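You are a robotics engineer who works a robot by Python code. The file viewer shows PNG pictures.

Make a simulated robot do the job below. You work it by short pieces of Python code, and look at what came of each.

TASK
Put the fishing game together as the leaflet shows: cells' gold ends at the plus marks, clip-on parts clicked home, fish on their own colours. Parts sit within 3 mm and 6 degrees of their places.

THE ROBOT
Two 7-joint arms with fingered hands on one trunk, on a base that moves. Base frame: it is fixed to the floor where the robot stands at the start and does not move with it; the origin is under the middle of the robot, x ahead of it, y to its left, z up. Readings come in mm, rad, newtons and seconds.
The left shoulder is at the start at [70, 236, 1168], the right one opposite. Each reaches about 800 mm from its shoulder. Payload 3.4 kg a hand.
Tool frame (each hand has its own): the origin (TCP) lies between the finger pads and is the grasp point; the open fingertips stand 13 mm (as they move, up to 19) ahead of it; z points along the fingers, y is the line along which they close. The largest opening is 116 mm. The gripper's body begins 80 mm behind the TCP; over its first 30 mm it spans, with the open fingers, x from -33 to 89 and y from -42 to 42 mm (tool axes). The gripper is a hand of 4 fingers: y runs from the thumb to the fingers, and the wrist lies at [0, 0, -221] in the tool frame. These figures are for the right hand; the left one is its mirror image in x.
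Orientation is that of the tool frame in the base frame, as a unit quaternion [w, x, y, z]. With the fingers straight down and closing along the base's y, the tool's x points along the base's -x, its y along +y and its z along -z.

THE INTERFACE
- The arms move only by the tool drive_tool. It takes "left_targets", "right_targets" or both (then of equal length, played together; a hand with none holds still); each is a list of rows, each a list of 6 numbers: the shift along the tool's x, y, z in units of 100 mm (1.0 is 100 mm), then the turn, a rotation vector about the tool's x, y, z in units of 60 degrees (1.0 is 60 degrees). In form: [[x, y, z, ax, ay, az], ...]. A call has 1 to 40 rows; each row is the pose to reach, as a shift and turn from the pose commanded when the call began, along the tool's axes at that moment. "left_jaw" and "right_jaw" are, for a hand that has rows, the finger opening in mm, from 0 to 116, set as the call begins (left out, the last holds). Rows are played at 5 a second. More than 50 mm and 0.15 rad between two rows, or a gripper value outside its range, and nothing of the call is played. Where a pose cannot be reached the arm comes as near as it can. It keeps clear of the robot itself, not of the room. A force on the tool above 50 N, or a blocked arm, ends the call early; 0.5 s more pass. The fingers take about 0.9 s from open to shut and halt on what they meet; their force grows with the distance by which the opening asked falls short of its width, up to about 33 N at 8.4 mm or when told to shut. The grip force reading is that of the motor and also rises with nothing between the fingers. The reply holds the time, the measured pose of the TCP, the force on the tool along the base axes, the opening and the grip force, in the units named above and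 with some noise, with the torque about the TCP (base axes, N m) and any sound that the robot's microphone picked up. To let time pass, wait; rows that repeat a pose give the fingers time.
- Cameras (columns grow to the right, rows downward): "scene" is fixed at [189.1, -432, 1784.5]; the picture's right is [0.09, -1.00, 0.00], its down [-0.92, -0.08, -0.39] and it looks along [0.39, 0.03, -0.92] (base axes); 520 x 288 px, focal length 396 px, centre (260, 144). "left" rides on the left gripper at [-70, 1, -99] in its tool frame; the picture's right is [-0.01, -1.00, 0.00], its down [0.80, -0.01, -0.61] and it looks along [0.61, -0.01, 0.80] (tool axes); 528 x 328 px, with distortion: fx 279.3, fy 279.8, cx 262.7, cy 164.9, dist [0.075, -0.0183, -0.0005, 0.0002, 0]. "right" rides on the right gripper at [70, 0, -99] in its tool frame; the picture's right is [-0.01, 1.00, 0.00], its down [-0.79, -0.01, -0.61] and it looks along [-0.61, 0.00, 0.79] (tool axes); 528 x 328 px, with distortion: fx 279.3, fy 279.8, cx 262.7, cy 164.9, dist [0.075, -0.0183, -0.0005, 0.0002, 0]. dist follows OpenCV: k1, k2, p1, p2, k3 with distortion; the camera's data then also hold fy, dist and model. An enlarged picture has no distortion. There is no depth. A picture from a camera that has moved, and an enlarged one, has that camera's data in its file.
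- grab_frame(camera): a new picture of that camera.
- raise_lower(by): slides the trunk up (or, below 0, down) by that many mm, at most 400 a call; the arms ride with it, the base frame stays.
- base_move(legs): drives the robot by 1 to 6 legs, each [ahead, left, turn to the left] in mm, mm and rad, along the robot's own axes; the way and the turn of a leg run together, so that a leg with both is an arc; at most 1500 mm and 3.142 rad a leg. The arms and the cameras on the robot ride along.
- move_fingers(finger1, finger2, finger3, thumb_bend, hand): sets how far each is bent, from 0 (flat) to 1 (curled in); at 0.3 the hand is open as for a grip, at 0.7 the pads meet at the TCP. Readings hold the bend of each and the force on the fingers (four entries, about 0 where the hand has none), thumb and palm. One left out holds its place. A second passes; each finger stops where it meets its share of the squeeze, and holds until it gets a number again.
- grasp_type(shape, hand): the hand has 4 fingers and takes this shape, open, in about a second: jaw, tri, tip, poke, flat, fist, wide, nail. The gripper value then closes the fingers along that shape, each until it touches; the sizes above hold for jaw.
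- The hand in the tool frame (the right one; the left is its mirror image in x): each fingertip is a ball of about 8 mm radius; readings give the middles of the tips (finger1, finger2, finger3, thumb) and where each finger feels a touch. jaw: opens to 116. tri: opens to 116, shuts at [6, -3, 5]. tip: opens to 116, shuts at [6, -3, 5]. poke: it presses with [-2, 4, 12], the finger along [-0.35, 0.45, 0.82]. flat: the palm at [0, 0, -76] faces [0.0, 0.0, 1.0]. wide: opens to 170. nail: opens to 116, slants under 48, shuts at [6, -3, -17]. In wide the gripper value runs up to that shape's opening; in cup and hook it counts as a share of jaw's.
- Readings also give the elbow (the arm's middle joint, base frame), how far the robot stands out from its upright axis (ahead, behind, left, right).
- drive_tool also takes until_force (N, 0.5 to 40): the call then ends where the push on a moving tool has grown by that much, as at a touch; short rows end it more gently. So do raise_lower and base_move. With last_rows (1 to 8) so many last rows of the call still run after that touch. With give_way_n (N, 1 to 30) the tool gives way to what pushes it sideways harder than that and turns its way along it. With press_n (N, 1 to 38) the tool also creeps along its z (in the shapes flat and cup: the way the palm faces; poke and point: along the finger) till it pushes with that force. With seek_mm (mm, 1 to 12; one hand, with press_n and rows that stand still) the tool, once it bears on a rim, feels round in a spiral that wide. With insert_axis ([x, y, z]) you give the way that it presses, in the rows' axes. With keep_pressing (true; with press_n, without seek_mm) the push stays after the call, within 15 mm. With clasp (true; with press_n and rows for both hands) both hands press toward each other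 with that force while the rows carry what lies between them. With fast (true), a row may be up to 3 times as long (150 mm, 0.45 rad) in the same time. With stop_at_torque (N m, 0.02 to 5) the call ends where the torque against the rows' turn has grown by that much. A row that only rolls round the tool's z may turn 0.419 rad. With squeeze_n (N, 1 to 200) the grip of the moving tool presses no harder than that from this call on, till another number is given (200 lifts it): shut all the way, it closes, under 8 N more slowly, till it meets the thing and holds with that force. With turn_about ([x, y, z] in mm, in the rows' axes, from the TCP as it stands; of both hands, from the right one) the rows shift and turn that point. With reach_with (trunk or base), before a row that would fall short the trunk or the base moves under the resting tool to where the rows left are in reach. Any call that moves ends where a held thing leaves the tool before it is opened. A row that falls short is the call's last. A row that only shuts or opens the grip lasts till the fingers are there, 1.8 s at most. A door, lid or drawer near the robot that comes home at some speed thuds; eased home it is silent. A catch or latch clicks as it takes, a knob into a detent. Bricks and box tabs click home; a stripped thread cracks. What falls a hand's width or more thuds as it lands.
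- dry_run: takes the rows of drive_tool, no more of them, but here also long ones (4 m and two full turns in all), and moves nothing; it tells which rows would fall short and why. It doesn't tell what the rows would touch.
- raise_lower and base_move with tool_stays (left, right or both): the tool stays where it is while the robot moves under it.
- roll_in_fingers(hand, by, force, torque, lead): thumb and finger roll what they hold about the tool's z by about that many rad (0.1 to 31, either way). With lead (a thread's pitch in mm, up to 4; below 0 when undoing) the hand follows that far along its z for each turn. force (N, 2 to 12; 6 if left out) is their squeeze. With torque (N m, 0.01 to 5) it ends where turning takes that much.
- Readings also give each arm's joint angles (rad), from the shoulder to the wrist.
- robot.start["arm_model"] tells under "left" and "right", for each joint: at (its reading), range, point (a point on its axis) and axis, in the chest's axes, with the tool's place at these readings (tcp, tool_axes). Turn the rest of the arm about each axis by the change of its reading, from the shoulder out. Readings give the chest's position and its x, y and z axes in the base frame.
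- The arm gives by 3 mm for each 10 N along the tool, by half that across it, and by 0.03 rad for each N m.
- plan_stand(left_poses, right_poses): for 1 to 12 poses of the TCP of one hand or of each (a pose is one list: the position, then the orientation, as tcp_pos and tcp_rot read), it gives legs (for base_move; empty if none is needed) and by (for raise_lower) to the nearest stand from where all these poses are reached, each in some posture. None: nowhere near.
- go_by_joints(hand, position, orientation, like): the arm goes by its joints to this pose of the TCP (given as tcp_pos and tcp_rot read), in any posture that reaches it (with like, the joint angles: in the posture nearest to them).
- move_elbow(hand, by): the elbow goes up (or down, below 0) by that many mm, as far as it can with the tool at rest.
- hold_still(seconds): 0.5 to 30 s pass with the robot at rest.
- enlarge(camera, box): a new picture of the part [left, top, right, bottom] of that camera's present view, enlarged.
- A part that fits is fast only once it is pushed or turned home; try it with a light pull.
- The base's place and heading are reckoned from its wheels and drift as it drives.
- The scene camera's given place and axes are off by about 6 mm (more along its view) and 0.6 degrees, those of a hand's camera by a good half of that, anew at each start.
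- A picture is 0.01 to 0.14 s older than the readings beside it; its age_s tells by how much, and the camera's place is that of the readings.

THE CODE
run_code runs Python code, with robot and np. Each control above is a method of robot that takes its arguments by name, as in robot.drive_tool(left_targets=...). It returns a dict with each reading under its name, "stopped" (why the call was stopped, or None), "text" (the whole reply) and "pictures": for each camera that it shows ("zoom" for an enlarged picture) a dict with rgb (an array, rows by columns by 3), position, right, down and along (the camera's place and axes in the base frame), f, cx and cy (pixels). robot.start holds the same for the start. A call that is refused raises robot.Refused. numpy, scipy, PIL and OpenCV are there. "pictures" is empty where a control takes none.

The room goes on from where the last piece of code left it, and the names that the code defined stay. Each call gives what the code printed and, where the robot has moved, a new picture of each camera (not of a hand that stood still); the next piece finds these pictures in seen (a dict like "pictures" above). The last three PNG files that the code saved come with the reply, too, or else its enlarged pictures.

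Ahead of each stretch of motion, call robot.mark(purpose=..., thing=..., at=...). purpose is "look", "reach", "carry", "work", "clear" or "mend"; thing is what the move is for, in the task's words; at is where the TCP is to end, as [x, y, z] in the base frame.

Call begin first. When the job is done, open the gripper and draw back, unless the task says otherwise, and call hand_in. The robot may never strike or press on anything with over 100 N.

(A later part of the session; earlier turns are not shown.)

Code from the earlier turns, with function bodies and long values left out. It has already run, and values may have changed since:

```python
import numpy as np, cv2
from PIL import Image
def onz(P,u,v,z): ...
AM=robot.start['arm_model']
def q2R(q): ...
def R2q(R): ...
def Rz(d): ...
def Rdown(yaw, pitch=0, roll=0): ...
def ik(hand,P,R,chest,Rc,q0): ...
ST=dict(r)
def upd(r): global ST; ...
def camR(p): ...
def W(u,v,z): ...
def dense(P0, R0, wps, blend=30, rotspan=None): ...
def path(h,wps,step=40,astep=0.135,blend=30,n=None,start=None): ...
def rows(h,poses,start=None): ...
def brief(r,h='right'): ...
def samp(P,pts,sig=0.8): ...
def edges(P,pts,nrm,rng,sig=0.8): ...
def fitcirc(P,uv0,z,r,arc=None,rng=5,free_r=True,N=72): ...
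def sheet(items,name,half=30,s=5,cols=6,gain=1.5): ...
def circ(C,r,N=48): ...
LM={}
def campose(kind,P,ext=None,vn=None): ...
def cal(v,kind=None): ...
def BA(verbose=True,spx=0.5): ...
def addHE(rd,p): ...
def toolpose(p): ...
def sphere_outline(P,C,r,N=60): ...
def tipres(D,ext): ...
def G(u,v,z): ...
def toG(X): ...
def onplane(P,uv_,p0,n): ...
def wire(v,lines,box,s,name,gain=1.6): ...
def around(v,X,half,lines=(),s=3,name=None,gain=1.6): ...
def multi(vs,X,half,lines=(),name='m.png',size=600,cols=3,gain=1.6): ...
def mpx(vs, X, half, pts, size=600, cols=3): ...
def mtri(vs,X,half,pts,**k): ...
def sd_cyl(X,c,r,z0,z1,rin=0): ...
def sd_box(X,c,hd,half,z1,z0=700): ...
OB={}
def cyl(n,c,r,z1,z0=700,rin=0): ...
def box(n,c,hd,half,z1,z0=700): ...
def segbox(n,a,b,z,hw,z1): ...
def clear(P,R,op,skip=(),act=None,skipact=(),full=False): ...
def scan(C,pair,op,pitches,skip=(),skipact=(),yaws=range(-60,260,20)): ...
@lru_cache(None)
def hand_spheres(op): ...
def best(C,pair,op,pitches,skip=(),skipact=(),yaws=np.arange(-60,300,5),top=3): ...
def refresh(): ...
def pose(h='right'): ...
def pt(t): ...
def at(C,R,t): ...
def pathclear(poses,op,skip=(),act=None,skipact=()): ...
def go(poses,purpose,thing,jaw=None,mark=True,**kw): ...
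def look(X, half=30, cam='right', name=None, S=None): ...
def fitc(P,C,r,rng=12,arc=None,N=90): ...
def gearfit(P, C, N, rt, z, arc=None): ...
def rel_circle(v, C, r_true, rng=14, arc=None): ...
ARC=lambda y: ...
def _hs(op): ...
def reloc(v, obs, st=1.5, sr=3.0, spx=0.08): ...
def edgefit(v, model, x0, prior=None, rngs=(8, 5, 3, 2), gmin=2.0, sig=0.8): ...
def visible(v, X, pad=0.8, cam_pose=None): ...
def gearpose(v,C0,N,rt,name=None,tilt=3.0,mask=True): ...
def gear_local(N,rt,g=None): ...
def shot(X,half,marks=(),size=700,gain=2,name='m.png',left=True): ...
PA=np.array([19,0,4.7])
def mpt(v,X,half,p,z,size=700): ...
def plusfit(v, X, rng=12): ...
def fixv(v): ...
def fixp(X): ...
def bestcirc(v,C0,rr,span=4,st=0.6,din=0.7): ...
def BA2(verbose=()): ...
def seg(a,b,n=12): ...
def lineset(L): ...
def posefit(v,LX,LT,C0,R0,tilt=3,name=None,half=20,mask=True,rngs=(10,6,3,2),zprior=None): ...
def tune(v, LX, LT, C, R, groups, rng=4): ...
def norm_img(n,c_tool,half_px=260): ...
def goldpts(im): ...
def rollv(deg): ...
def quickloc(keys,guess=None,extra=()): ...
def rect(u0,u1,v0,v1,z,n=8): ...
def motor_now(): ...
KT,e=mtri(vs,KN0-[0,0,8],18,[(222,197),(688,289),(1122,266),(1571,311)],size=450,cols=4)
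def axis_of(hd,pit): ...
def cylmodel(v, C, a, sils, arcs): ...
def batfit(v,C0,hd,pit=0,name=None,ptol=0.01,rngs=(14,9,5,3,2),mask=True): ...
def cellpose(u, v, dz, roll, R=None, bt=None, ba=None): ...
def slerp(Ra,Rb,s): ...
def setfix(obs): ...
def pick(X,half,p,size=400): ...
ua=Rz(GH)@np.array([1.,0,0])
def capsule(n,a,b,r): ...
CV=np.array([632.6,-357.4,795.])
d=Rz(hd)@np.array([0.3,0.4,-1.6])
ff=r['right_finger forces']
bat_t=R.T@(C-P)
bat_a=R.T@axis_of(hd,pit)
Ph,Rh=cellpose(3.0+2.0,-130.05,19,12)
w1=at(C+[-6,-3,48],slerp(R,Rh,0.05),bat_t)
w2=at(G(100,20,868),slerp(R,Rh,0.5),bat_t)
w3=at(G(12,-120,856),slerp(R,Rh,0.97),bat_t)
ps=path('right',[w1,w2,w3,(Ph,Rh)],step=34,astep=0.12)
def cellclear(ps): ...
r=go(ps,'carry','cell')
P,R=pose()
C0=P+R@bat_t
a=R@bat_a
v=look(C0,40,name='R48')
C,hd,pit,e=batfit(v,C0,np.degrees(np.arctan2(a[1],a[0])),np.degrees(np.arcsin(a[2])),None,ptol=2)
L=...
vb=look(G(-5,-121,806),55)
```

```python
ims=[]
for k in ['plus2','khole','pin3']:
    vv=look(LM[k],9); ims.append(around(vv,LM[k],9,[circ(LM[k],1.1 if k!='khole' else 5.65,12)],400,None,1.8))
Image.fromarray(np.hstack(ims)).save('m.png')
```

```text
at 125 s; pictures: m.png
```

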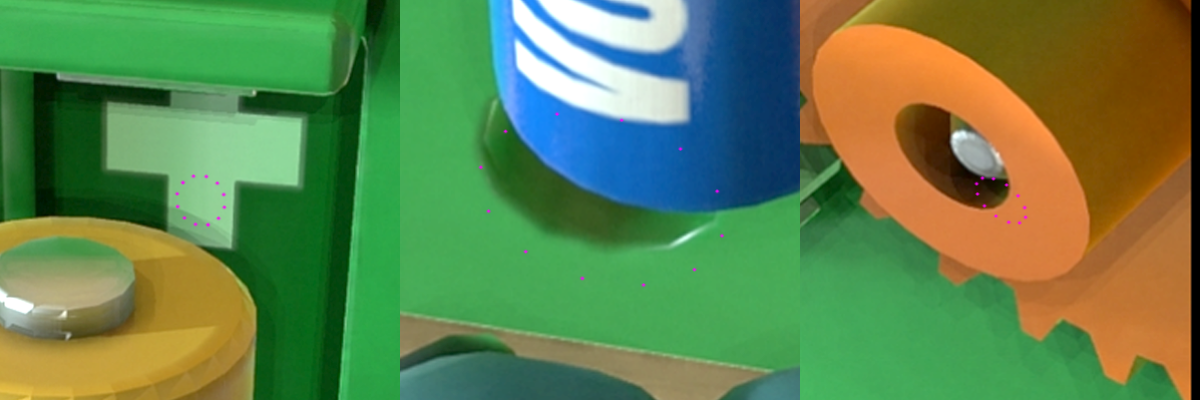

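```python
obs=[(LM['plus2'],pick(LM['plus2'],9,(204,144))),(LM['khole'],pick(LM['khole'],9,(197,163))),(LM['pin3'],pick(LM['pin3'],9,(177,153)))]
for X,(vv,q) in obs: print(toG(onz(vv,*q,X[2]))-toG(X))
setfix(obs); print(toG(fixp(C)))
P,R=pose(); t_=R.T@(C-P)
d=G(2.9,-130.05,815.4)-fixp(C); print(d)
ps=[at(C+d*np.array([1,1,0.25]),R,t_),at(C+d*np.array([1,1,0.5]),R,t_),at(C+d*np.array([1,1,0.75]),R,t_),at(C+d,R,t_)]
r=go(ps,'carry','cell',until_force=4)
P,R=pose(); C0=P+R@t_
v=look(C0,40,name='R49')
C,hd,pit,e=batfit(v,C0,hd,pit,None,ptol=2)
print(toG(C),hd,pit,e,R.T@(C-P))
vk=look(LM['khole'],12); Ck,rk,ek=fitc(vk,LM['khole']+2.3*ua,5.65,rng=10); off=Ck-LM['khole']; print(toG(Ck)-toG(LM['khole']),rk,ek,toG(C-off))
vf=fixv(look(G(3,-118,806),48))
around(vf,G(3,-121,806),48,L,900,'m.png',1.8);
```

```text
[ 2.45 -0.08  0.  ]
[2.49 0.11 0.  ]
[ 2.26 -0.06  0.  ]
reloc [-2.16  1.02  0.53 -2.99 -0.61  0.17] res(sig) [-1.11  0.88  1.52  0.01 -0.24 -0.76]
[   3.99 -129.58  826.62]
[ -1.19  -0.08 -11.22]
t 126.0 stop None P [ 445.18 -588.97  827.87] yaw/pitch/roll [163.78  13.87 -12.09] F [0.7, -1.5, 2.3] w 6.3 gf 4.7
  q [1.164, 1.511, -1.576, 2.009, -1.473, 1.34, -1.164] el [196.6, -668.9, 1151.7] tips [[18.5, 11.3, 5.1], [-18.8, 5.9, 4.6], [-18.8, -6.1, 3.3], [17.2, -9.7, 3.4]] ff [3.9, 0.0, 0.0, 0.0, 3.9, 0.0]
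  >> right_touch: [[18.5, 5.1, 6.3], -, -, [18.3, -4.8, 7.5]]
  >> right joints allow a turn about the tool's z of: [4.014, -1.745]
  err [ 0.01 -0.64  0.98] [ 0.02 -0.11 -0.11]
[   1.06 -129.8   812.15] -20.064528303948748 -3.0773654806804163 0.2650010828467687 [16.61  0.53 12.25]
[1.56 0.35 0.  ] 5.5163071003522335 0.3610212495853825 [  -0.49 -130.15  812.15]
at 126 s; pictures: scene, right, m.png
```

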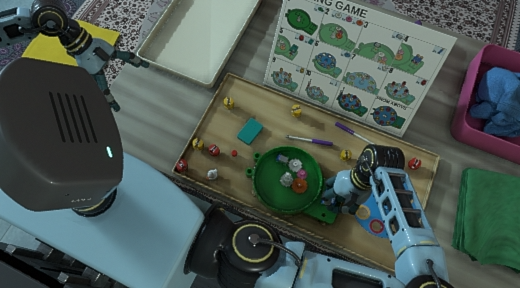

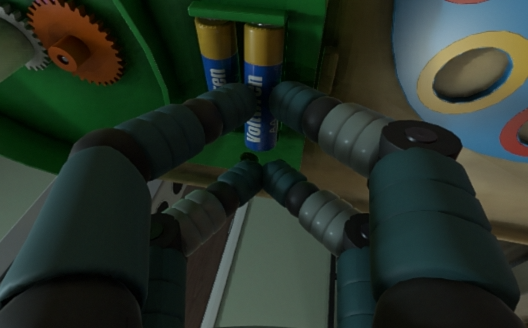

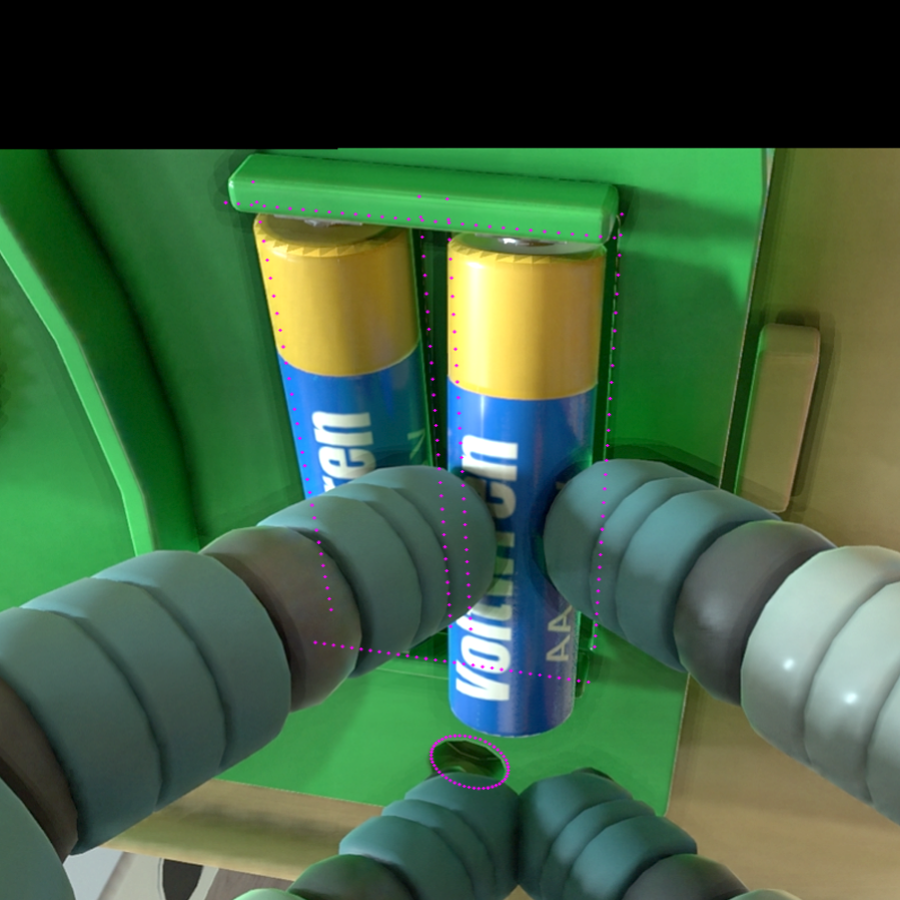

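```python
best_=[]
for p0 in (-6,-12,-18,-24):
    for dz in (-2,0):
        c_,h_,p_,e_=batfit(v,C0+[0,0,dz],-19.3,p0,None,ptol=20,rngs=(20,14,9,5,3,2)); print(p0,dz,toG(c_-off),h_,p_,e_); best_.append((e_,c_,h_,p_))
e,C,hd,pit=min(best_,key=lambda x:x[0])
C,hd,pit,e=batfit(v,C,hd,pit,'m.png',ptol=20)
vl=look(G(2.7,-125,812),45,'left'); around(vl,G(2.7,-125,812),45,[],800,'l.png',2);
```

```text
-6 -2 [   4.22 -130.42  813.71] -18.720041569074265 -13.911840077434455 0.389728562663378
-6 0 [   0.71 -130.22  812.43] -19.64041808777153 -5.943378444674033 0.25163104794405333
-12 -2 [   4.25 -130.43  813.75] -18.70565960506781 -13.93232933319053 0.4493726104779237
-12 0 [   4.24 -130.42  813.74] -18.707043489297636 -13.922684356898774 0.43775820708162166
-18 -2 [   7.06 -131.33  816.93] -20.186749130032265 -10.185723576564339 0.5955005740065082
-18 0 [   4.25 -130.43  813.75] -18.705254119686646 -13.902496390237186 0.43167367304207604
-24 -2 [   4.49 -130.48  813.96] -18.74255097943339 -13.788645055952351 0.5498354485631647
-24 0 [   4.07 -130.59  814.69] -17.930840282864157 -18.05959586056588 0.30663776916938706
at 126 s; pictures: m.png, l.png
```

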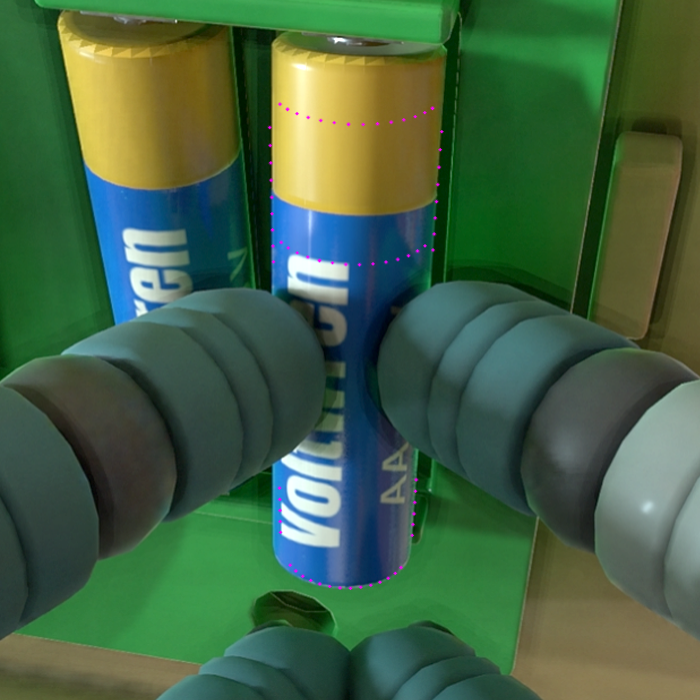

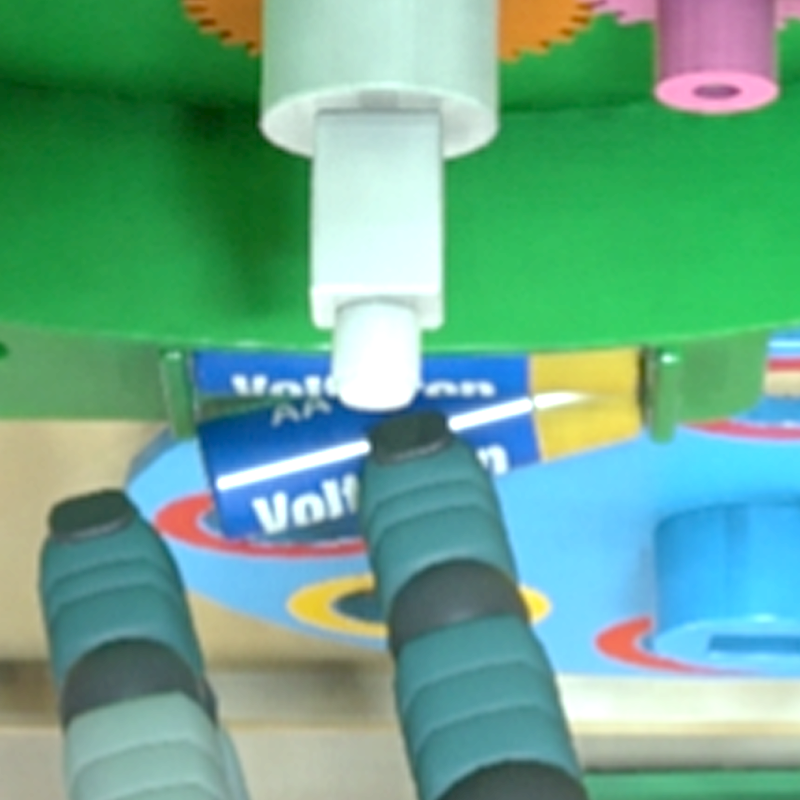

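```python
P,R=pose()
Rp=Rdown(160.7,14,-5)
A0=pt(PA)
r=go([at(A0+[0,0,1.5],R,PA),at(A0+[0,0,4],R,PA),at(A0+[0,0,9],slerp(R,Rp,0.5),PA),at(A0+[0,0,13],Rp,PA)],'mend','cell',jaw=14)
vk=look(LM['khole'],12); Ck,rk,ek=fitc(vk,LM['khole']+2.0*ua,5.65,rng=10); off=Ck-LM['khole']; print(toG(Ck)-toG(LM['khole']),rk,ek)
C0=G(4.2,-130.4,813.7)+off
v=look(C0,42,name='R50')
for p0 in (0,-7,-14):
    c_,h_,p_,e_=batfit(v,C0,-19.3,p0,'m.png',ptol=20,rngs=(20,14,9,5,3,2)); print(p0,toG(c_-off),h_,p_,e_)
vl=look(G(2.7,-125,812),45,'left'); around(vl,G(2.7,-125,812),45,[],800,'l.png',2);
```

```text
t 127.4 stop None P [ 445.15 -586.67  838.41] yaw/pitch/roll [160.64  13.79  -5.29] F [-0.9, -0.3, 0.3] w 13.2 gf 0.1
  q [1.183, 1.501, -1.552, 2.086, -1.567, 1.417, -1.004] el [201.8, -671.7, 1148.7] tips [[18.6, 15.4, 5.1], [-18.5, 15.1, 5.6], [-19.7, -13.9, 4.6], [17.5, -14.6, 3.5]] ff [0.2, 0.1, 0.0, 0.0, 0.0, 0.0]
  >> right joints allow a turn about the tool's z of: [4.014, -1.92]
  err [-0.49  0.87 -2.59] [ 0.19 -0.29 -0.13]
[3.47 0.96 0.  ] 5.510912658833838 0.4390758489223563
0 [   6.5  -130.6   814.49] -21.31081670280874 -0.4649669526690033 0.32437784781452894
-7 [   5.23 -130.83  816.09] -19.840089637861624 -9.162118221827415 0.5202663090759032
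-14 [   6.95 -130.99  816.83] -19.08701362169561 -14.563692954658551 0.24405762767635997
at 127 s; pictures: scene, right, m.png, l.png
```

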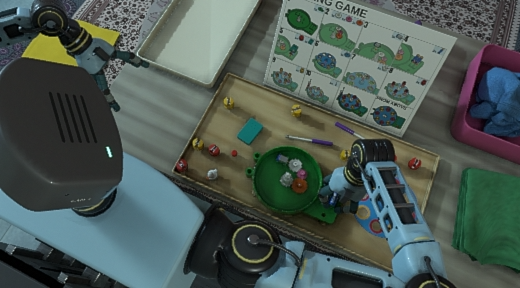

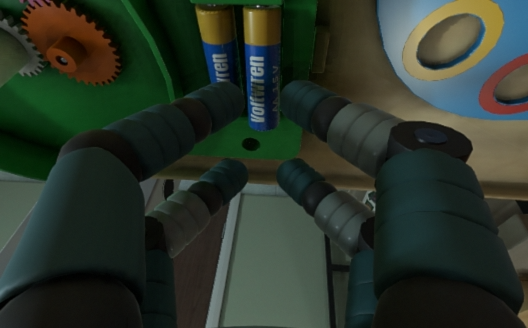

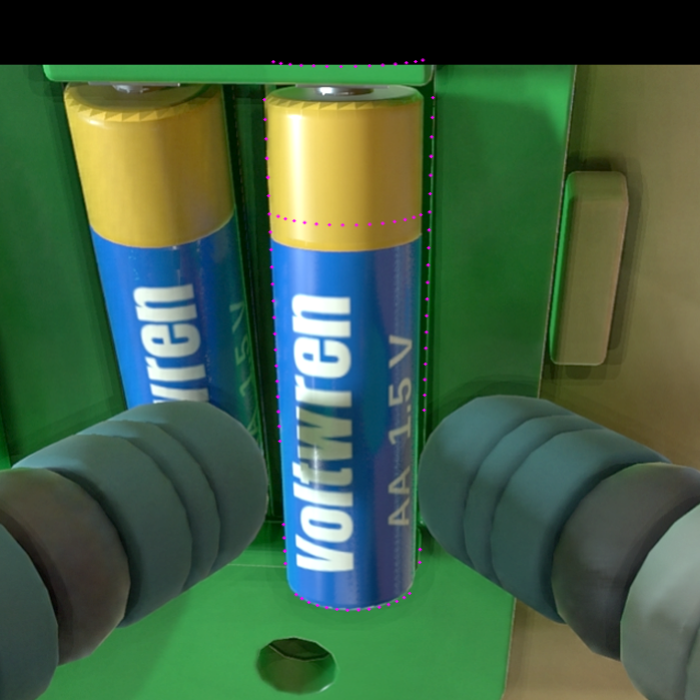

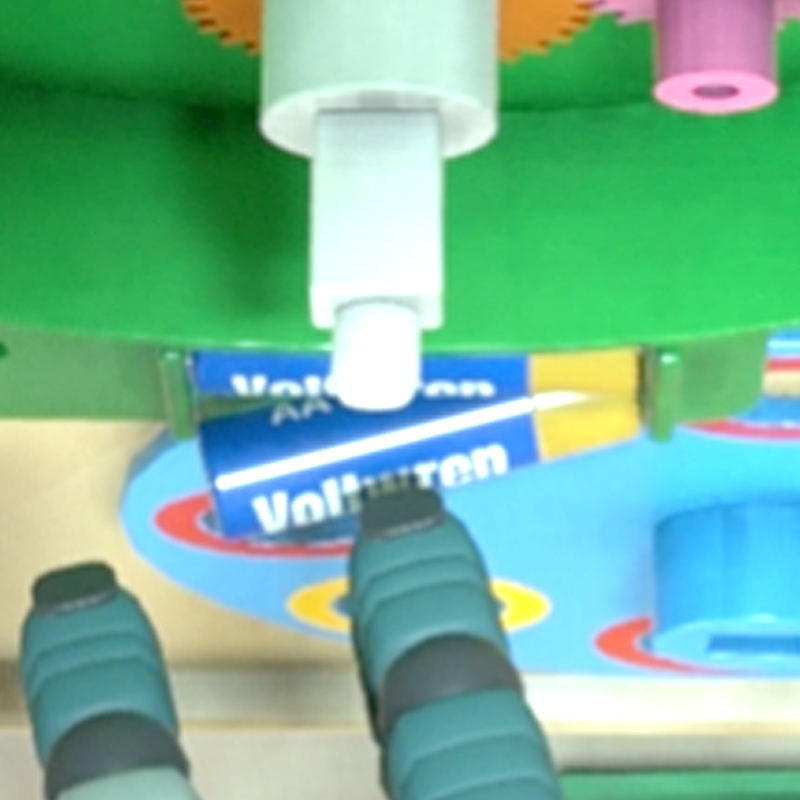

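```python
X=G(-21,-130,812)
vl=look(X,14,'left'); a=around(vl,X,12,[],700,None,2.2)
X2=G(28,-130,810); vl2=look(X2,14,'left'); b=around(vl2,X2,12,[],700,None,2.2)
Image.fromarray(np.hstack([a,b])).save('l.png')
vs=look(G(0,-121,810),45,'scene'); around(vs,G(0,-121,810),45,[],700,'s.png',2.2)
vo=cal('T2'); around(vo,G(0,-121,810),36,[seg(G(uu,-104,812.2),G(uu,-138,812.2),12) for uu in (-22.4,29.6)],900,'m.png',2.4);
```

```text
at 127 s; pictures: l.png, s.png, m.png
```

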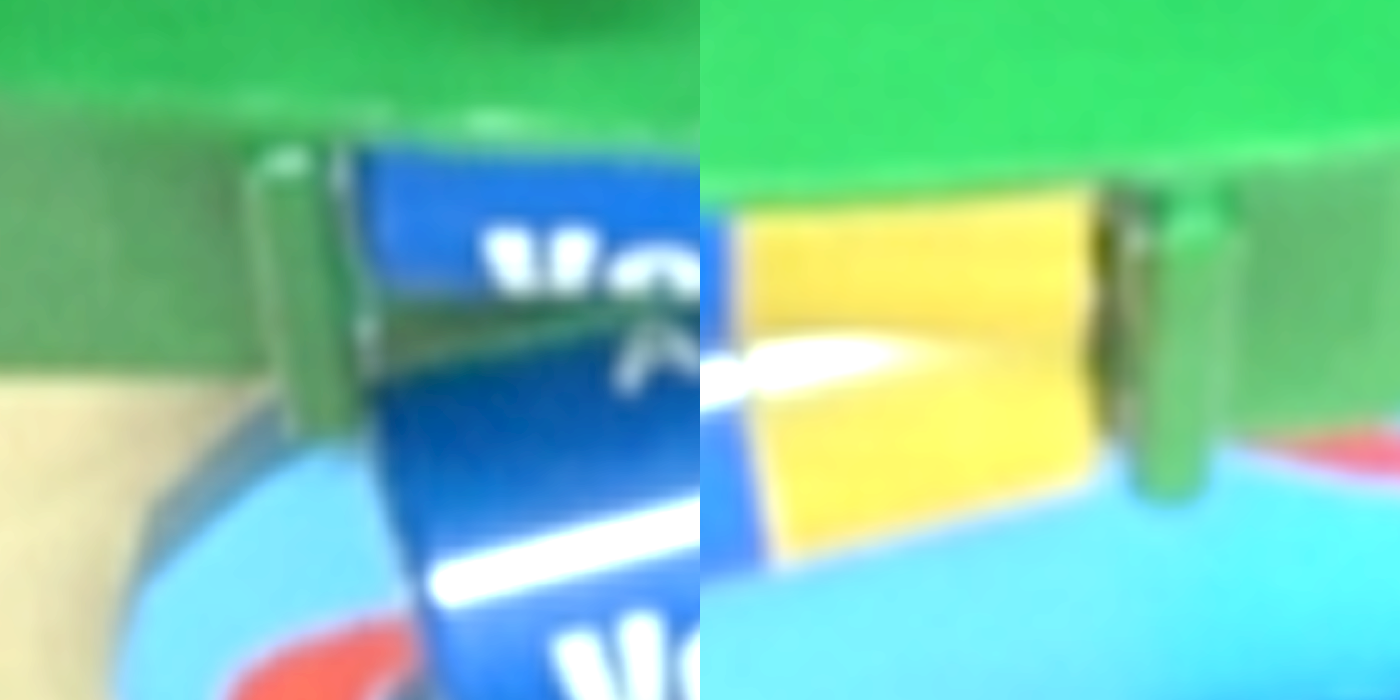

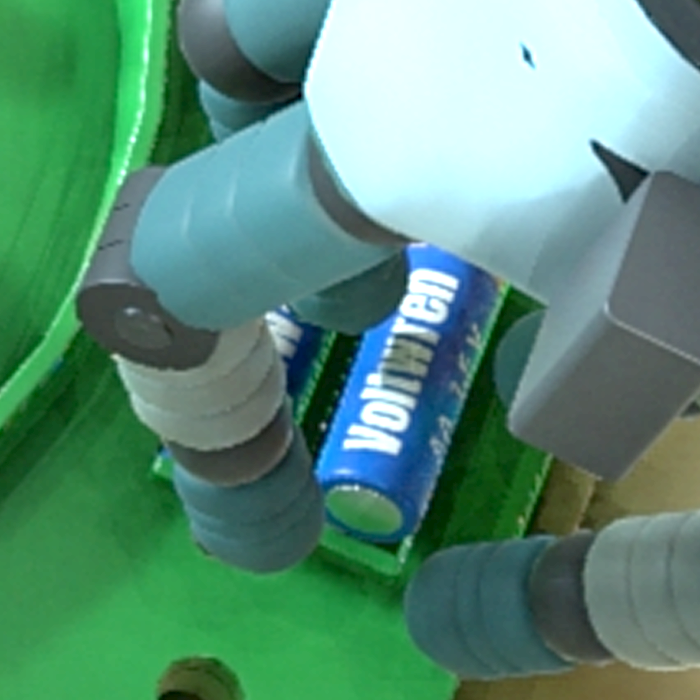

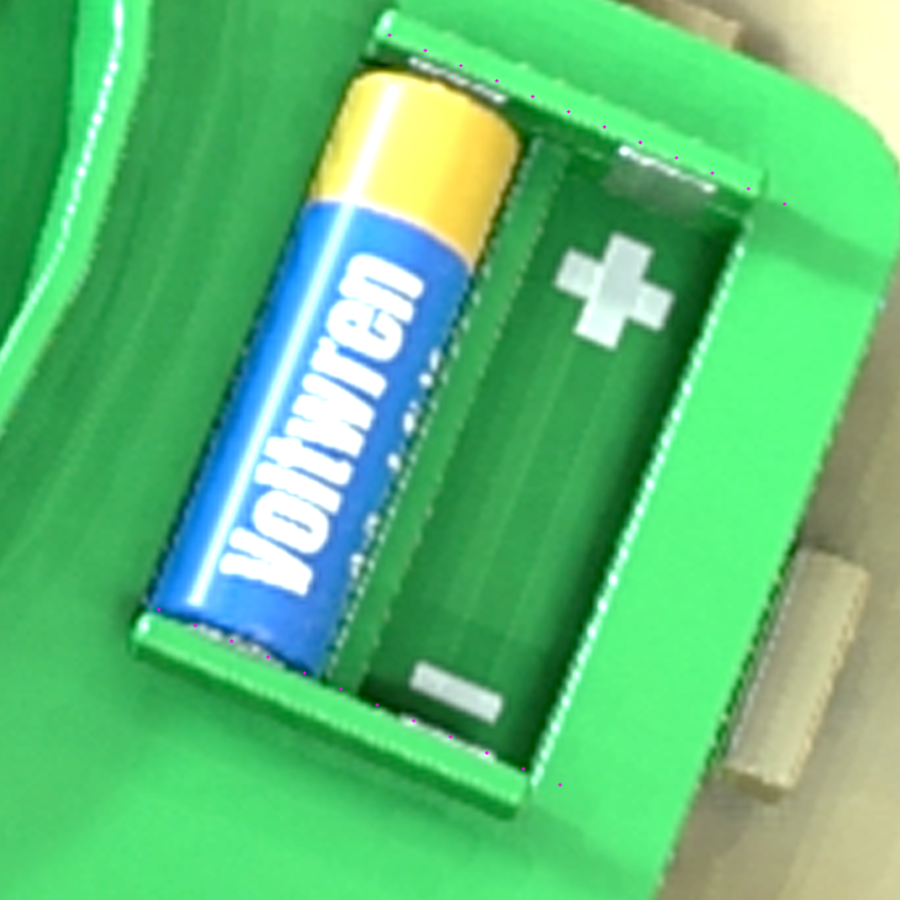

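```python
P,R=pose()
Rp=Rdown(160.7,14,-2)
off=Ck-LM['khole']; off=off*0.75
top=G(-6.5,-130.3,0)+off
print(toG(pt(PA)-off))
for z in (835,817): print(z,clear(*at(top-off+[0,0,z],Rp,PA),0,full=True))
A0=pt(PA)
ps=[at(A0*0.6+0.4*(top+[0,0,829])+[0,0,5],slerp(R,Rp,0.6),PA),at(top+[0,0,835],Rp,PA)]
r=go(ps,'work','cell',jaw=0,squeeze_n=25)
print(toG(pt(PA)-off))
ps=[at(top+[0,0,z],Rp,PA) for z in np.arange(832,809.9,-2.0)]
r=go(ps,'work','cell',until_force=18)
print(toG(pt(PA)-off))
vl=look(G(2.7,-125,812),45,'left'); around(vl,G(2.7,-125,812),45,[],800,'l.png',2);
vb=look(G(3,-121,806),48); around(vb,G(3,-121,806),48,[],800,'m.png',1.8);
```

```text
[   1.91 -130.7   829.33]
835 [(14.4, 'cellA', 'At'), (18.1, 'ew2', 'At'), (19.6, 'deck', 'At'), (19.6, 'divider', 'At')]
817 [(0.2, 'cellA', 'At'), (1.6, 'deck', 'At'), (1.6, 'divider', 'At'), (8.4, 'ew2', 'At')]
t 128.3 stop None P [ 437.22 -583.35  845.93] yaw/pitch/roll [160.81  14.1   -2.02] F [0.7, 0.2, -0.9] w 0.1 gf 24.6
  q [1.19, 1.504, -1.545, 2.143, -1.613, 1.464, -0.944] el [200.0, -672.5, 1152.9] tips [[18.2, 5.6, 4.7], [-19.4, 5.4, 4.2], [-18.6, -5.6, 3.8], [18.2, -5.9, 4.5]] ff [0.1, 0.0, 0.0, 0.0, 0.1, 0.0]
  >> right joints allow a turn about the tool's z of: [3.84, -1.92]
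  err [-0.24 -0.06  1.78] [0.05 0.08 0.1 ]
[  -6.72 -130.4   836.75]
t 131.6 stop stopped in row 12 (right hand): the force on the tool changed by as much as was asked; the commanded pose now lies on the row's line, as far along as the tool got P [ 437.3  -582.73  825.46] yaw/pitch/roll [160.68  13.43  -1.92] F [-0.8, -0.1, 3.7] w 0.1 gf 4.4
  q [1.148, 1.485, -1.564, 2.119, -1.655, 1.407, -0.944] el [204.7, -669.7, 1148.9] tips [[18.2, 5.6, 4.7], [-19.3, 4.7, 4.6], [-19.4, -6.0, 4.6], [18.2, -5.9, 4.5]] ff [0.0, 0.0, 0.1, 0.0, 0.0, 0.0]
  >> right joints allow a turn about the tool's z of: [3.84, -1.92]
  >> heard: snap
  >> stopped in row 12 (right hand): the force on the tool changed by as much as was asked; the commanded pose now lies on the row's line, as far along as the tool got
  err [-0.16  0.56  6.31] [-0.26 -0.51  0.  ]
[  -6.74 -129.84  816.48]
at 132 s; pictures: scene, right, l.png, m.png
```

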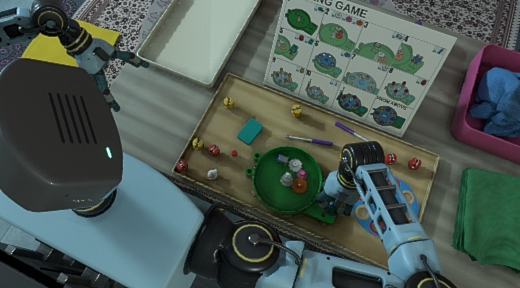

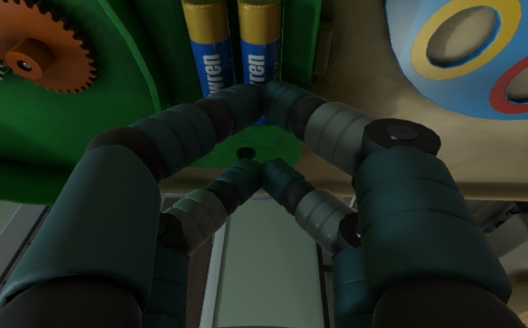

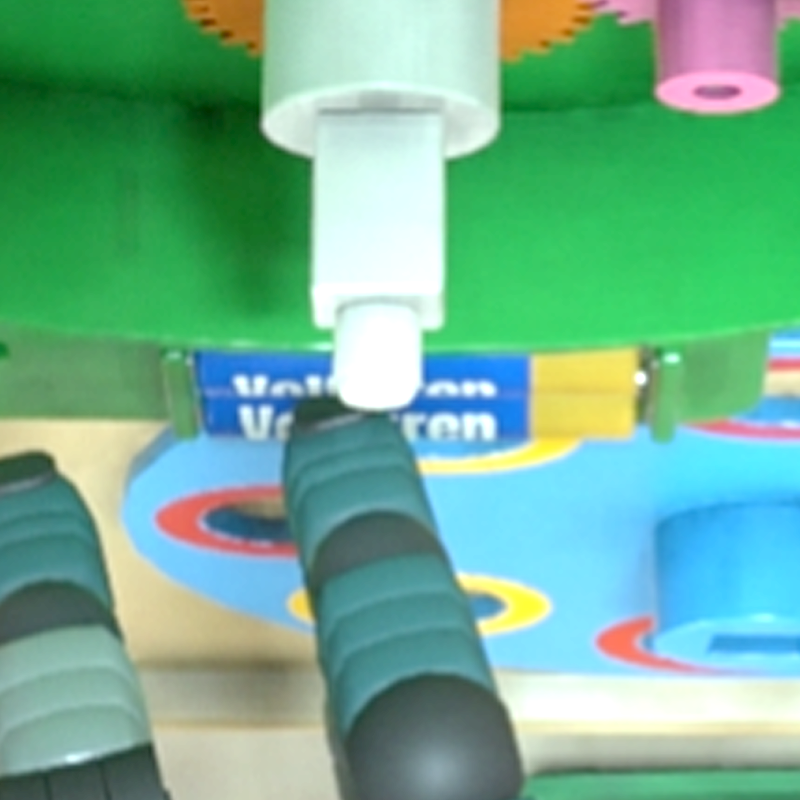

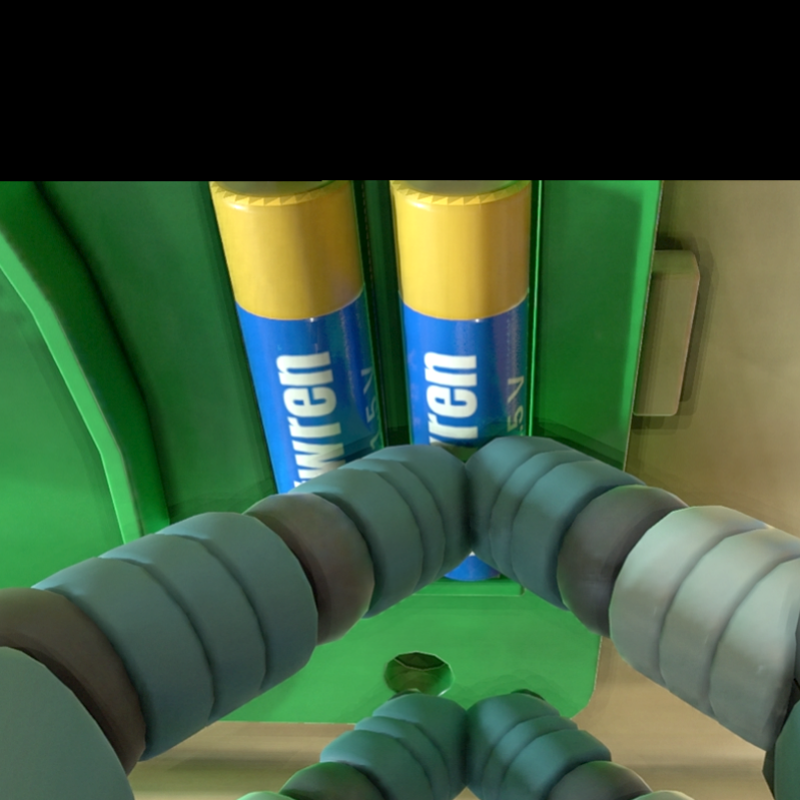

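```python
capsule('cellB',G(-18,-130.05,806.3),G(24,-130.05,806.3),7.05)
print(toG(KT))
KG=KT+[0,0,-4.5]
for yaw in (120,135,150,161,175,190,205):
    for pit_ in (12,20):
        Rk=Rdown(yaw,pit_)
        print(yaw,pit_,clear(*at(KG,Rk,PA),28,skip=('knob',),full=True)[:2],'| place',clear(*at(LM['khole']+[0,0,11],Rk,PA),20,skip=('knob',),full=True)[:3])
```

```text
[ 10.57 158.17 804.5 ]
120 12 [(-13.0, 'rf2', 'Bt'), (4.6, 'floor', 'At')] | place [(1.8, 'deck', 'At'), (4.6, 'ew2', 'At'), (7.0, 'cellA', 'At')]
120 20 [(-11.4, 'rf2', 'Bt'), (4.5, 'floor', 'At')] | place [(1.7, 'deck', 'At'), (4.3, 'ew2', 'At'), (7.0, 'cellA', 'At')]
135 12 [(-12.3, 'rf2', 'Bt'), (4.6, 'floor', 'At')] | place [(1.8, 'deck', 'At'), (8.2, 'ew2', 'At'), (11.0, 'cellA', 'At')]
135 20 [(-10.0, 'rf2', 'Bt'), (4.5, 'floor', 'At')] | place [(1.7, 'deck', 'At'), (7.7, 'ew2', 'At'), (10.9, 'cellA', 'At')]
150 12 [(-6.1, 'rf2', 'Bf'), (4.6, 'floor', 'At')] | place [(1.8, 'deck', 'At'), (12.0, 'wall', 'At'), (12.5, 'ew2', 'At')]
150 20 [(-4.7, 'rf2', 'Bt'), (4.5, 'floor', 'At')] | place [(1.7, 'deck', 'At'), (11.5, 'wall', 'At'), (12.1, 'ew2', 'At')]
161 12 [(0.9, 'rf2', 'Bf'), (4.6, 'floor', 'At')] | place [(1.8, 'deck', 'At'), (12.9, 'wall', 'At'), (15.7, 'ew2', 'At')]
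161 20 [(1.6, 'rf2', 'Bf'), (4.5, 'floor', 'At')] | place [(1.7, 'deck', 'At'), (12.2, 'wall', 'At'), (15.5, 'ew2', 'At')]
175 12 [(-4.4, 'rf2', 'Af'), (4.6, 'floor', 'At')] | place [(1.8, 'deck', 'At'), (11.5, 'ew2', 'At'), (14.2, 'cellB', 'At')]
175 20 [(-3.0, 'rf2', 'Af'), (4.5, 'floor', 'At')] | place [(1.7, 'deck', 'At'), (11.0, 'ew2', 'At'), (14.1, 'cellB', 'At')]
190 12 [(-6.0, 'rf2', 'Af'), (4.6, 'floor', 'At')] | place [(1.8, 'deck', 'At'), (7.2, 'ew2', 'At'), (9.9, 'cellB', 'At')]
190 20 [(-7.2, 'rf2', 'Af'), (4.5, 'floor', 'At')] | place [(1.7, 'deck', 'At'), (6.8, 'ew2', 'At'), (9.9, 'cellB', 'At')]
205 12 [(-3.2, 'rf2', 'Af'), (4.6, 'floor', 'At')] | place [(1.8, 'deck', 'At'), (3.8, 'ew2', 'At'), (6.1, 'cellB', 'At')]
205 20 [(-6.2, 'rf2', 'Af'), (4.5, 'floor', 'At')] | place [(1.7, 'deck', 'At'), (3.7, 'ew2', 'At'), (6.1, 'cellB', 'At')]
at 132 s; pictures: none, as the robot has not moved
```

```python
for yaw in list(range(-40,120,15))+list(range(220,300,15)):
    out=[]
    for pit_ in (12,20,30):
        Rk=Rdown(yaw,pit_)
        c1=clear(*at(KG,Rk,PA),28,skip=('knob','floor')); c2=clear(*at(LM['khole']+[0,0,11],Rk,PA),21,skip=('knob','deck'))
        out.append((c1,c2[:2]))
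    print(yaw,out)
```

```text
-40 [((-0.8, 'cover', 'Bt'), (2.6, 'cellA')), ((0.3, 'rf2', 'Af'), (7.4, 'cellA')), ((-4.7, 'rf2', 'Af'), (8.9, 'ew2'))]
-25 [((-3.7, 'rf2', 'Af'), (4.6, 'cellA')), ((-6.6, 'rf2', 'Af'), (9.0, 'cellA')), ((-9.3, 'rf2', 'Af'), (13.5, 'wall'))]
-10 [((-6.1, 'rf2', 'Af'), (3.4, 'cellB')), ((-7.2, 'rf2', 'Af'), (8.0, 'cellB')), ((-8.2, 'rf2', 'Af'), (12.5, 'ew2'))]
5 [((-4.0, 'rf2', 'Af'), (1.0, 'wall')), ((-2.4, 'rf2', 'Af'), (5.3, 'wall')), ((0.4, 'rf2', 'Af'), (7.9, 'ew2'))]
20 [((-0.5, 'rf2', 'Bf'), (0.2, 'wall')), ((0.3, 'rf2', 'Bf'), (4.7, 'ew2')), ((1.6, 'rf2', 'Bt'), (4.4, 'ew2'))]
35 [((-8.9, 'rf2', 'Bt'), (1.3, 'wall')), ((-7.3, 'rf2', 'Bt'), (1.8, 'ew2')), ((-5.0, 'rf2', 'Bt'), (1.8, 'ew2'))]
50 [((-14.1, 'rf2', 'Bt'), (-0.1, 'ew2')), ((-11.7, 'rf2', 'Bt'), (-0.1, 'ew2')), ((-8.7, 'rf2', 'Bt'), (-0.1, 'ew2'))]
65 [((-11.5, 'rf2', 'Bt'), (-1.0, 'ew2')), ((-10.0, 'rf2', 'Bt'), (-1.0, 'ew2')), ((-7.1, 'rf2', 'Bt'), (-1.0, 'ew2'))]
80 [((-2.6, 'rf2', 'Bt'), (-0.9, 'ew2')), ((-1.4, 'rf2', 'Bt'), (-0.9, 'ew2')), ((0.9, 'rf2', 'Bt'), (-0.9, 'ew2'))]
95 [((0.1, 'rf2', 'Bt'), (0.2, 'ew2')), ((1.2, 'rf2', 'Bt'), (0.1, 'ew2')), ((3.4, 'rf2', 'Bt'), (0.1, 'ew2'))]
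110 [((-9.8, 'rf2', 'Bt'), (2.3, 'ew2')), ((-8.3, 'rf2', 'Bt'), (2.2, 'ew2')), ((-5.5, 'rf2', 'Bt'), (2.0, 'ew2'))]
220 [((1.7, 'hold1', 'Bt'), (0.9, 'ew2')), ((1.0, 'rf2', 'Af'), (0.9, 'ew2')), ((-4.3, 'rf2', 'Af'), (0.9, 'ew2'))]
235 [((1.6, 'hold1', 'Bt'), (-0.6, 'ew2')), ((3.0, 'hold1', 'Bt'), (-0.6, 'ew2')), ((5.0, 'rf2', 'Af'), (-0.6, 'ew2'))]
250 [((7.2, 'hold1', 'Bt'), (-1.0, 'ew2')), ((8.7, 'hold1', 'Bt'), (-1.0, 'ew2')), ((12.4, 'hold1', 'Bt'), (-1.1, 'ew2'))]
265 [((5.9, 'cover', 'Bt'), (-0.6, 'ew2')), ((8.8, 'cover', 'Bt'), (-0.6, 'ew2')), ((12.7, 'cover', 'Bt'), (-0.6, 'ew2'))]
280 [((-0.1, 'cover', 'Bt'), (0.8, 'ew2')), ((4.2, 'cover', 'Bt'), (0.8, 'ew2')), ((9.6, 'hold1', 'Bt'), (0.8, 'ew2'))]
295 [((-0.8, 'cover', 'Bt'), (2.5, 'cellB')), ((2.7, 'hold1', 'Bt'), (3.3, 'ew2')), ((5.6, 'hold1', 'Bt'), (3.3, 'ew2'))]
at 132 s; pictures: none, as the robot has not moved
```

```python
Rk=Rdown(255,15)
P,R=pose(); A0=pt(PA)
w1=at(A0+[3,6,48],slerp(R,Rk,0.05),PA); w2=at(G(40,10,880),slerp(R,Rk,0.55),PA); w3=at(KG+[0,-4,55],Rk,PA); w4=at(KG+[0,0,27],Rk,PA)
ps=path('right',[w1,w2,w3,w4],step=40)
print(len(ps),pathclear(ps[1:],28),clear(*ps[0],10))
print(robot.dry_run(right_targets=rows('right',ps+[at(KG,Rk,PA)]))['text'])
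CH=np.array(ST['chest position']); RC=np.array(ST['chest axes']).T
print(ik('right',*at(KG,Rk,PA),CH,RC,np.array(ST['right_joint angles'])), AM['right']['range'])
```

```text
16 (16.4, 'wall', 'At') (12.9, 'cellA', 'At')
every row is in reach
right fingertips at the last pose, as now bent (base frame): [[568.0, -323.0, 799.0], [557.0, -358.0, 809.0], [547.0, -356.0, 809.0], [556.0, -321.0, 801.0]]
(array([ 1.3 ,  0.39, -1.79,  1.95, -1.94,  1.63, -1.6 ]), np.float64(0.0007045998240482805), array([ 319.72, -312.29,  -76.42])) [[-1.15192, 2.96706], [-0.40143, 2.56563], [-2.56563, 2.56563], [0.03491, 2.51327], [-2.86234, 2.86234], [-2.00713, 2.00713], [-3.00197, 3.00197]]
at 132 s; pictures: scene
```

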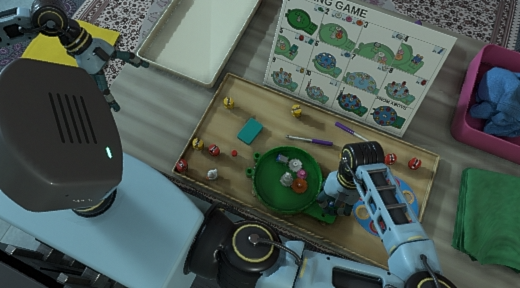

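```python
r=go(ps,'reach','knob',jaw=28)
v=look(KT-[0,0,5],22,name='R51')
around(v,KT-[0,0,5],20,[circ(KT,6.3),circ(KT-[0,0,2],8),circ(KT-[0,0,11.5],8)],800,'m.png',1.8);
```

```text
t 136.2 stop None P [ 557.92 -338.01  835.58] yaw/pitch/roll [-104.85   15.02   -0.69] F [0.4, 0.2, 0.3] w 27.9 gf 0.1
  q [1.326, 0.4, -1.738, 1.995, -1.883, 1.691, -1.592] el [463.2, -563.8, 1103.1] tips [[19.2, 22.8, 4.3], [-19.5, 20.9, 5.3], [-18.8, -21.7, 4.9], [18.3, -21.2, 4.7]] ff [0.0, 0.0, 0.0, 0.1, 0.0, 0.1]
  >> right joints allow a turn about the tool's z of: [4.712, -1.396]
  err [-0.24  0.59 -0.88] [ 0.15  0.65 -0.03]
at 136 s; pictures: scene, right, m.png
```

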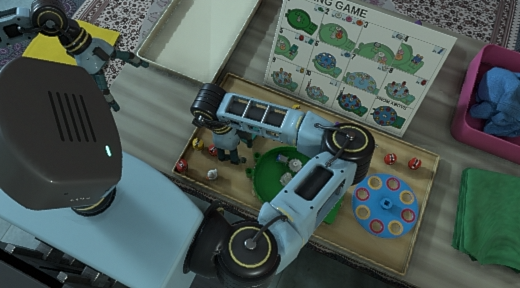

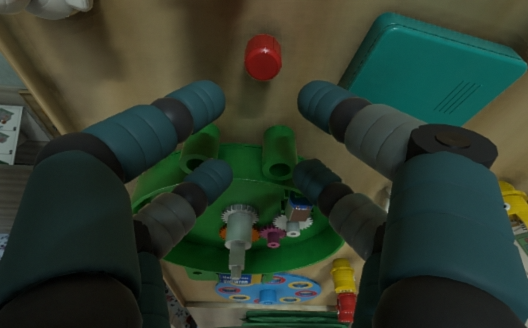

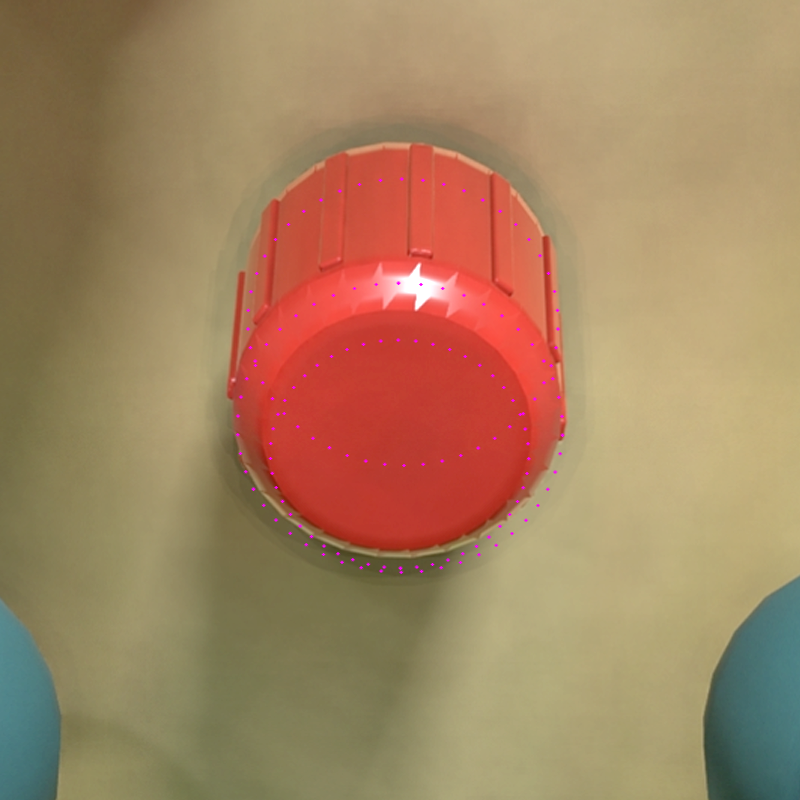

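```python
Kc=mpt(v,KT-[0,0,5],20,(396,430),804.5,800); Kc,rk,ek=fitc(v,Kc,6.4,rng=6); print(Kc,rk,ek,Kc-KT)
vc=look(CV,55,name='R52'); around(vc,CV,52,[],900,'c.png',2)
P,R=pose()
tg=Kc+[0,0,-5.0]
ps=path('right',[at(tg+[0,0,10],Rk,PA),at(tg,Rk,PA)],step=9,blend=5)
r=go(ps,'reach','knob',until_force=5)
v=look(Kc-[0,0,5],24,name='R53')
K2,rk2,ek=fitc(v,Kc,rk,rng=14); print(K2,rk2,ek,Rz(255).T@(pt(PA)-K2))
around(v,Kc-[0,0,5],22,[circ(K2,rk2),circ(K2-[0,0,2],8),circ(K2-[0,0,11.5],8)],800,'m.png',1.8);
```

```text
[ 562.8  -320.83  804.5 ] 6.580883168828798 0.28766580411505516 [0.2  1.22 0.  ]
t 137.8 stop None P [ 558.27 -337.26  809.33] yaw/pitch/roll [-105.14   15.     -0.21] F [-0.7, 0.0, -1.3] w 27.9 gf 0.1
  q [1.29, 0.386, -1.782, 1.955, -1.941, 1.646, -1.593] el [466.8, -560.5, 1089.5] tips [[19.2, 22.8, 4.3], [-19.5, 20.9, 5.3], [-18.8, -21.7, 4.9], [18.3, -21.2, 4.7]] ff [0.0, 0.0, 0.1, 0.0, 0.1, 0.0]
  >> right joints allow a turn about the tool's z of: [4.712, -1.396]
  err [-0.1   0.12  0.38] [ 0.05  0.2  -0.2 ]
[ 562.86 -319.65  804.5 ] 6.479416430620466 0.27067055161237374 [ 1.07  0.15 -4.62]
at 138 s; pictures: scene, right, c.png, m.png
```

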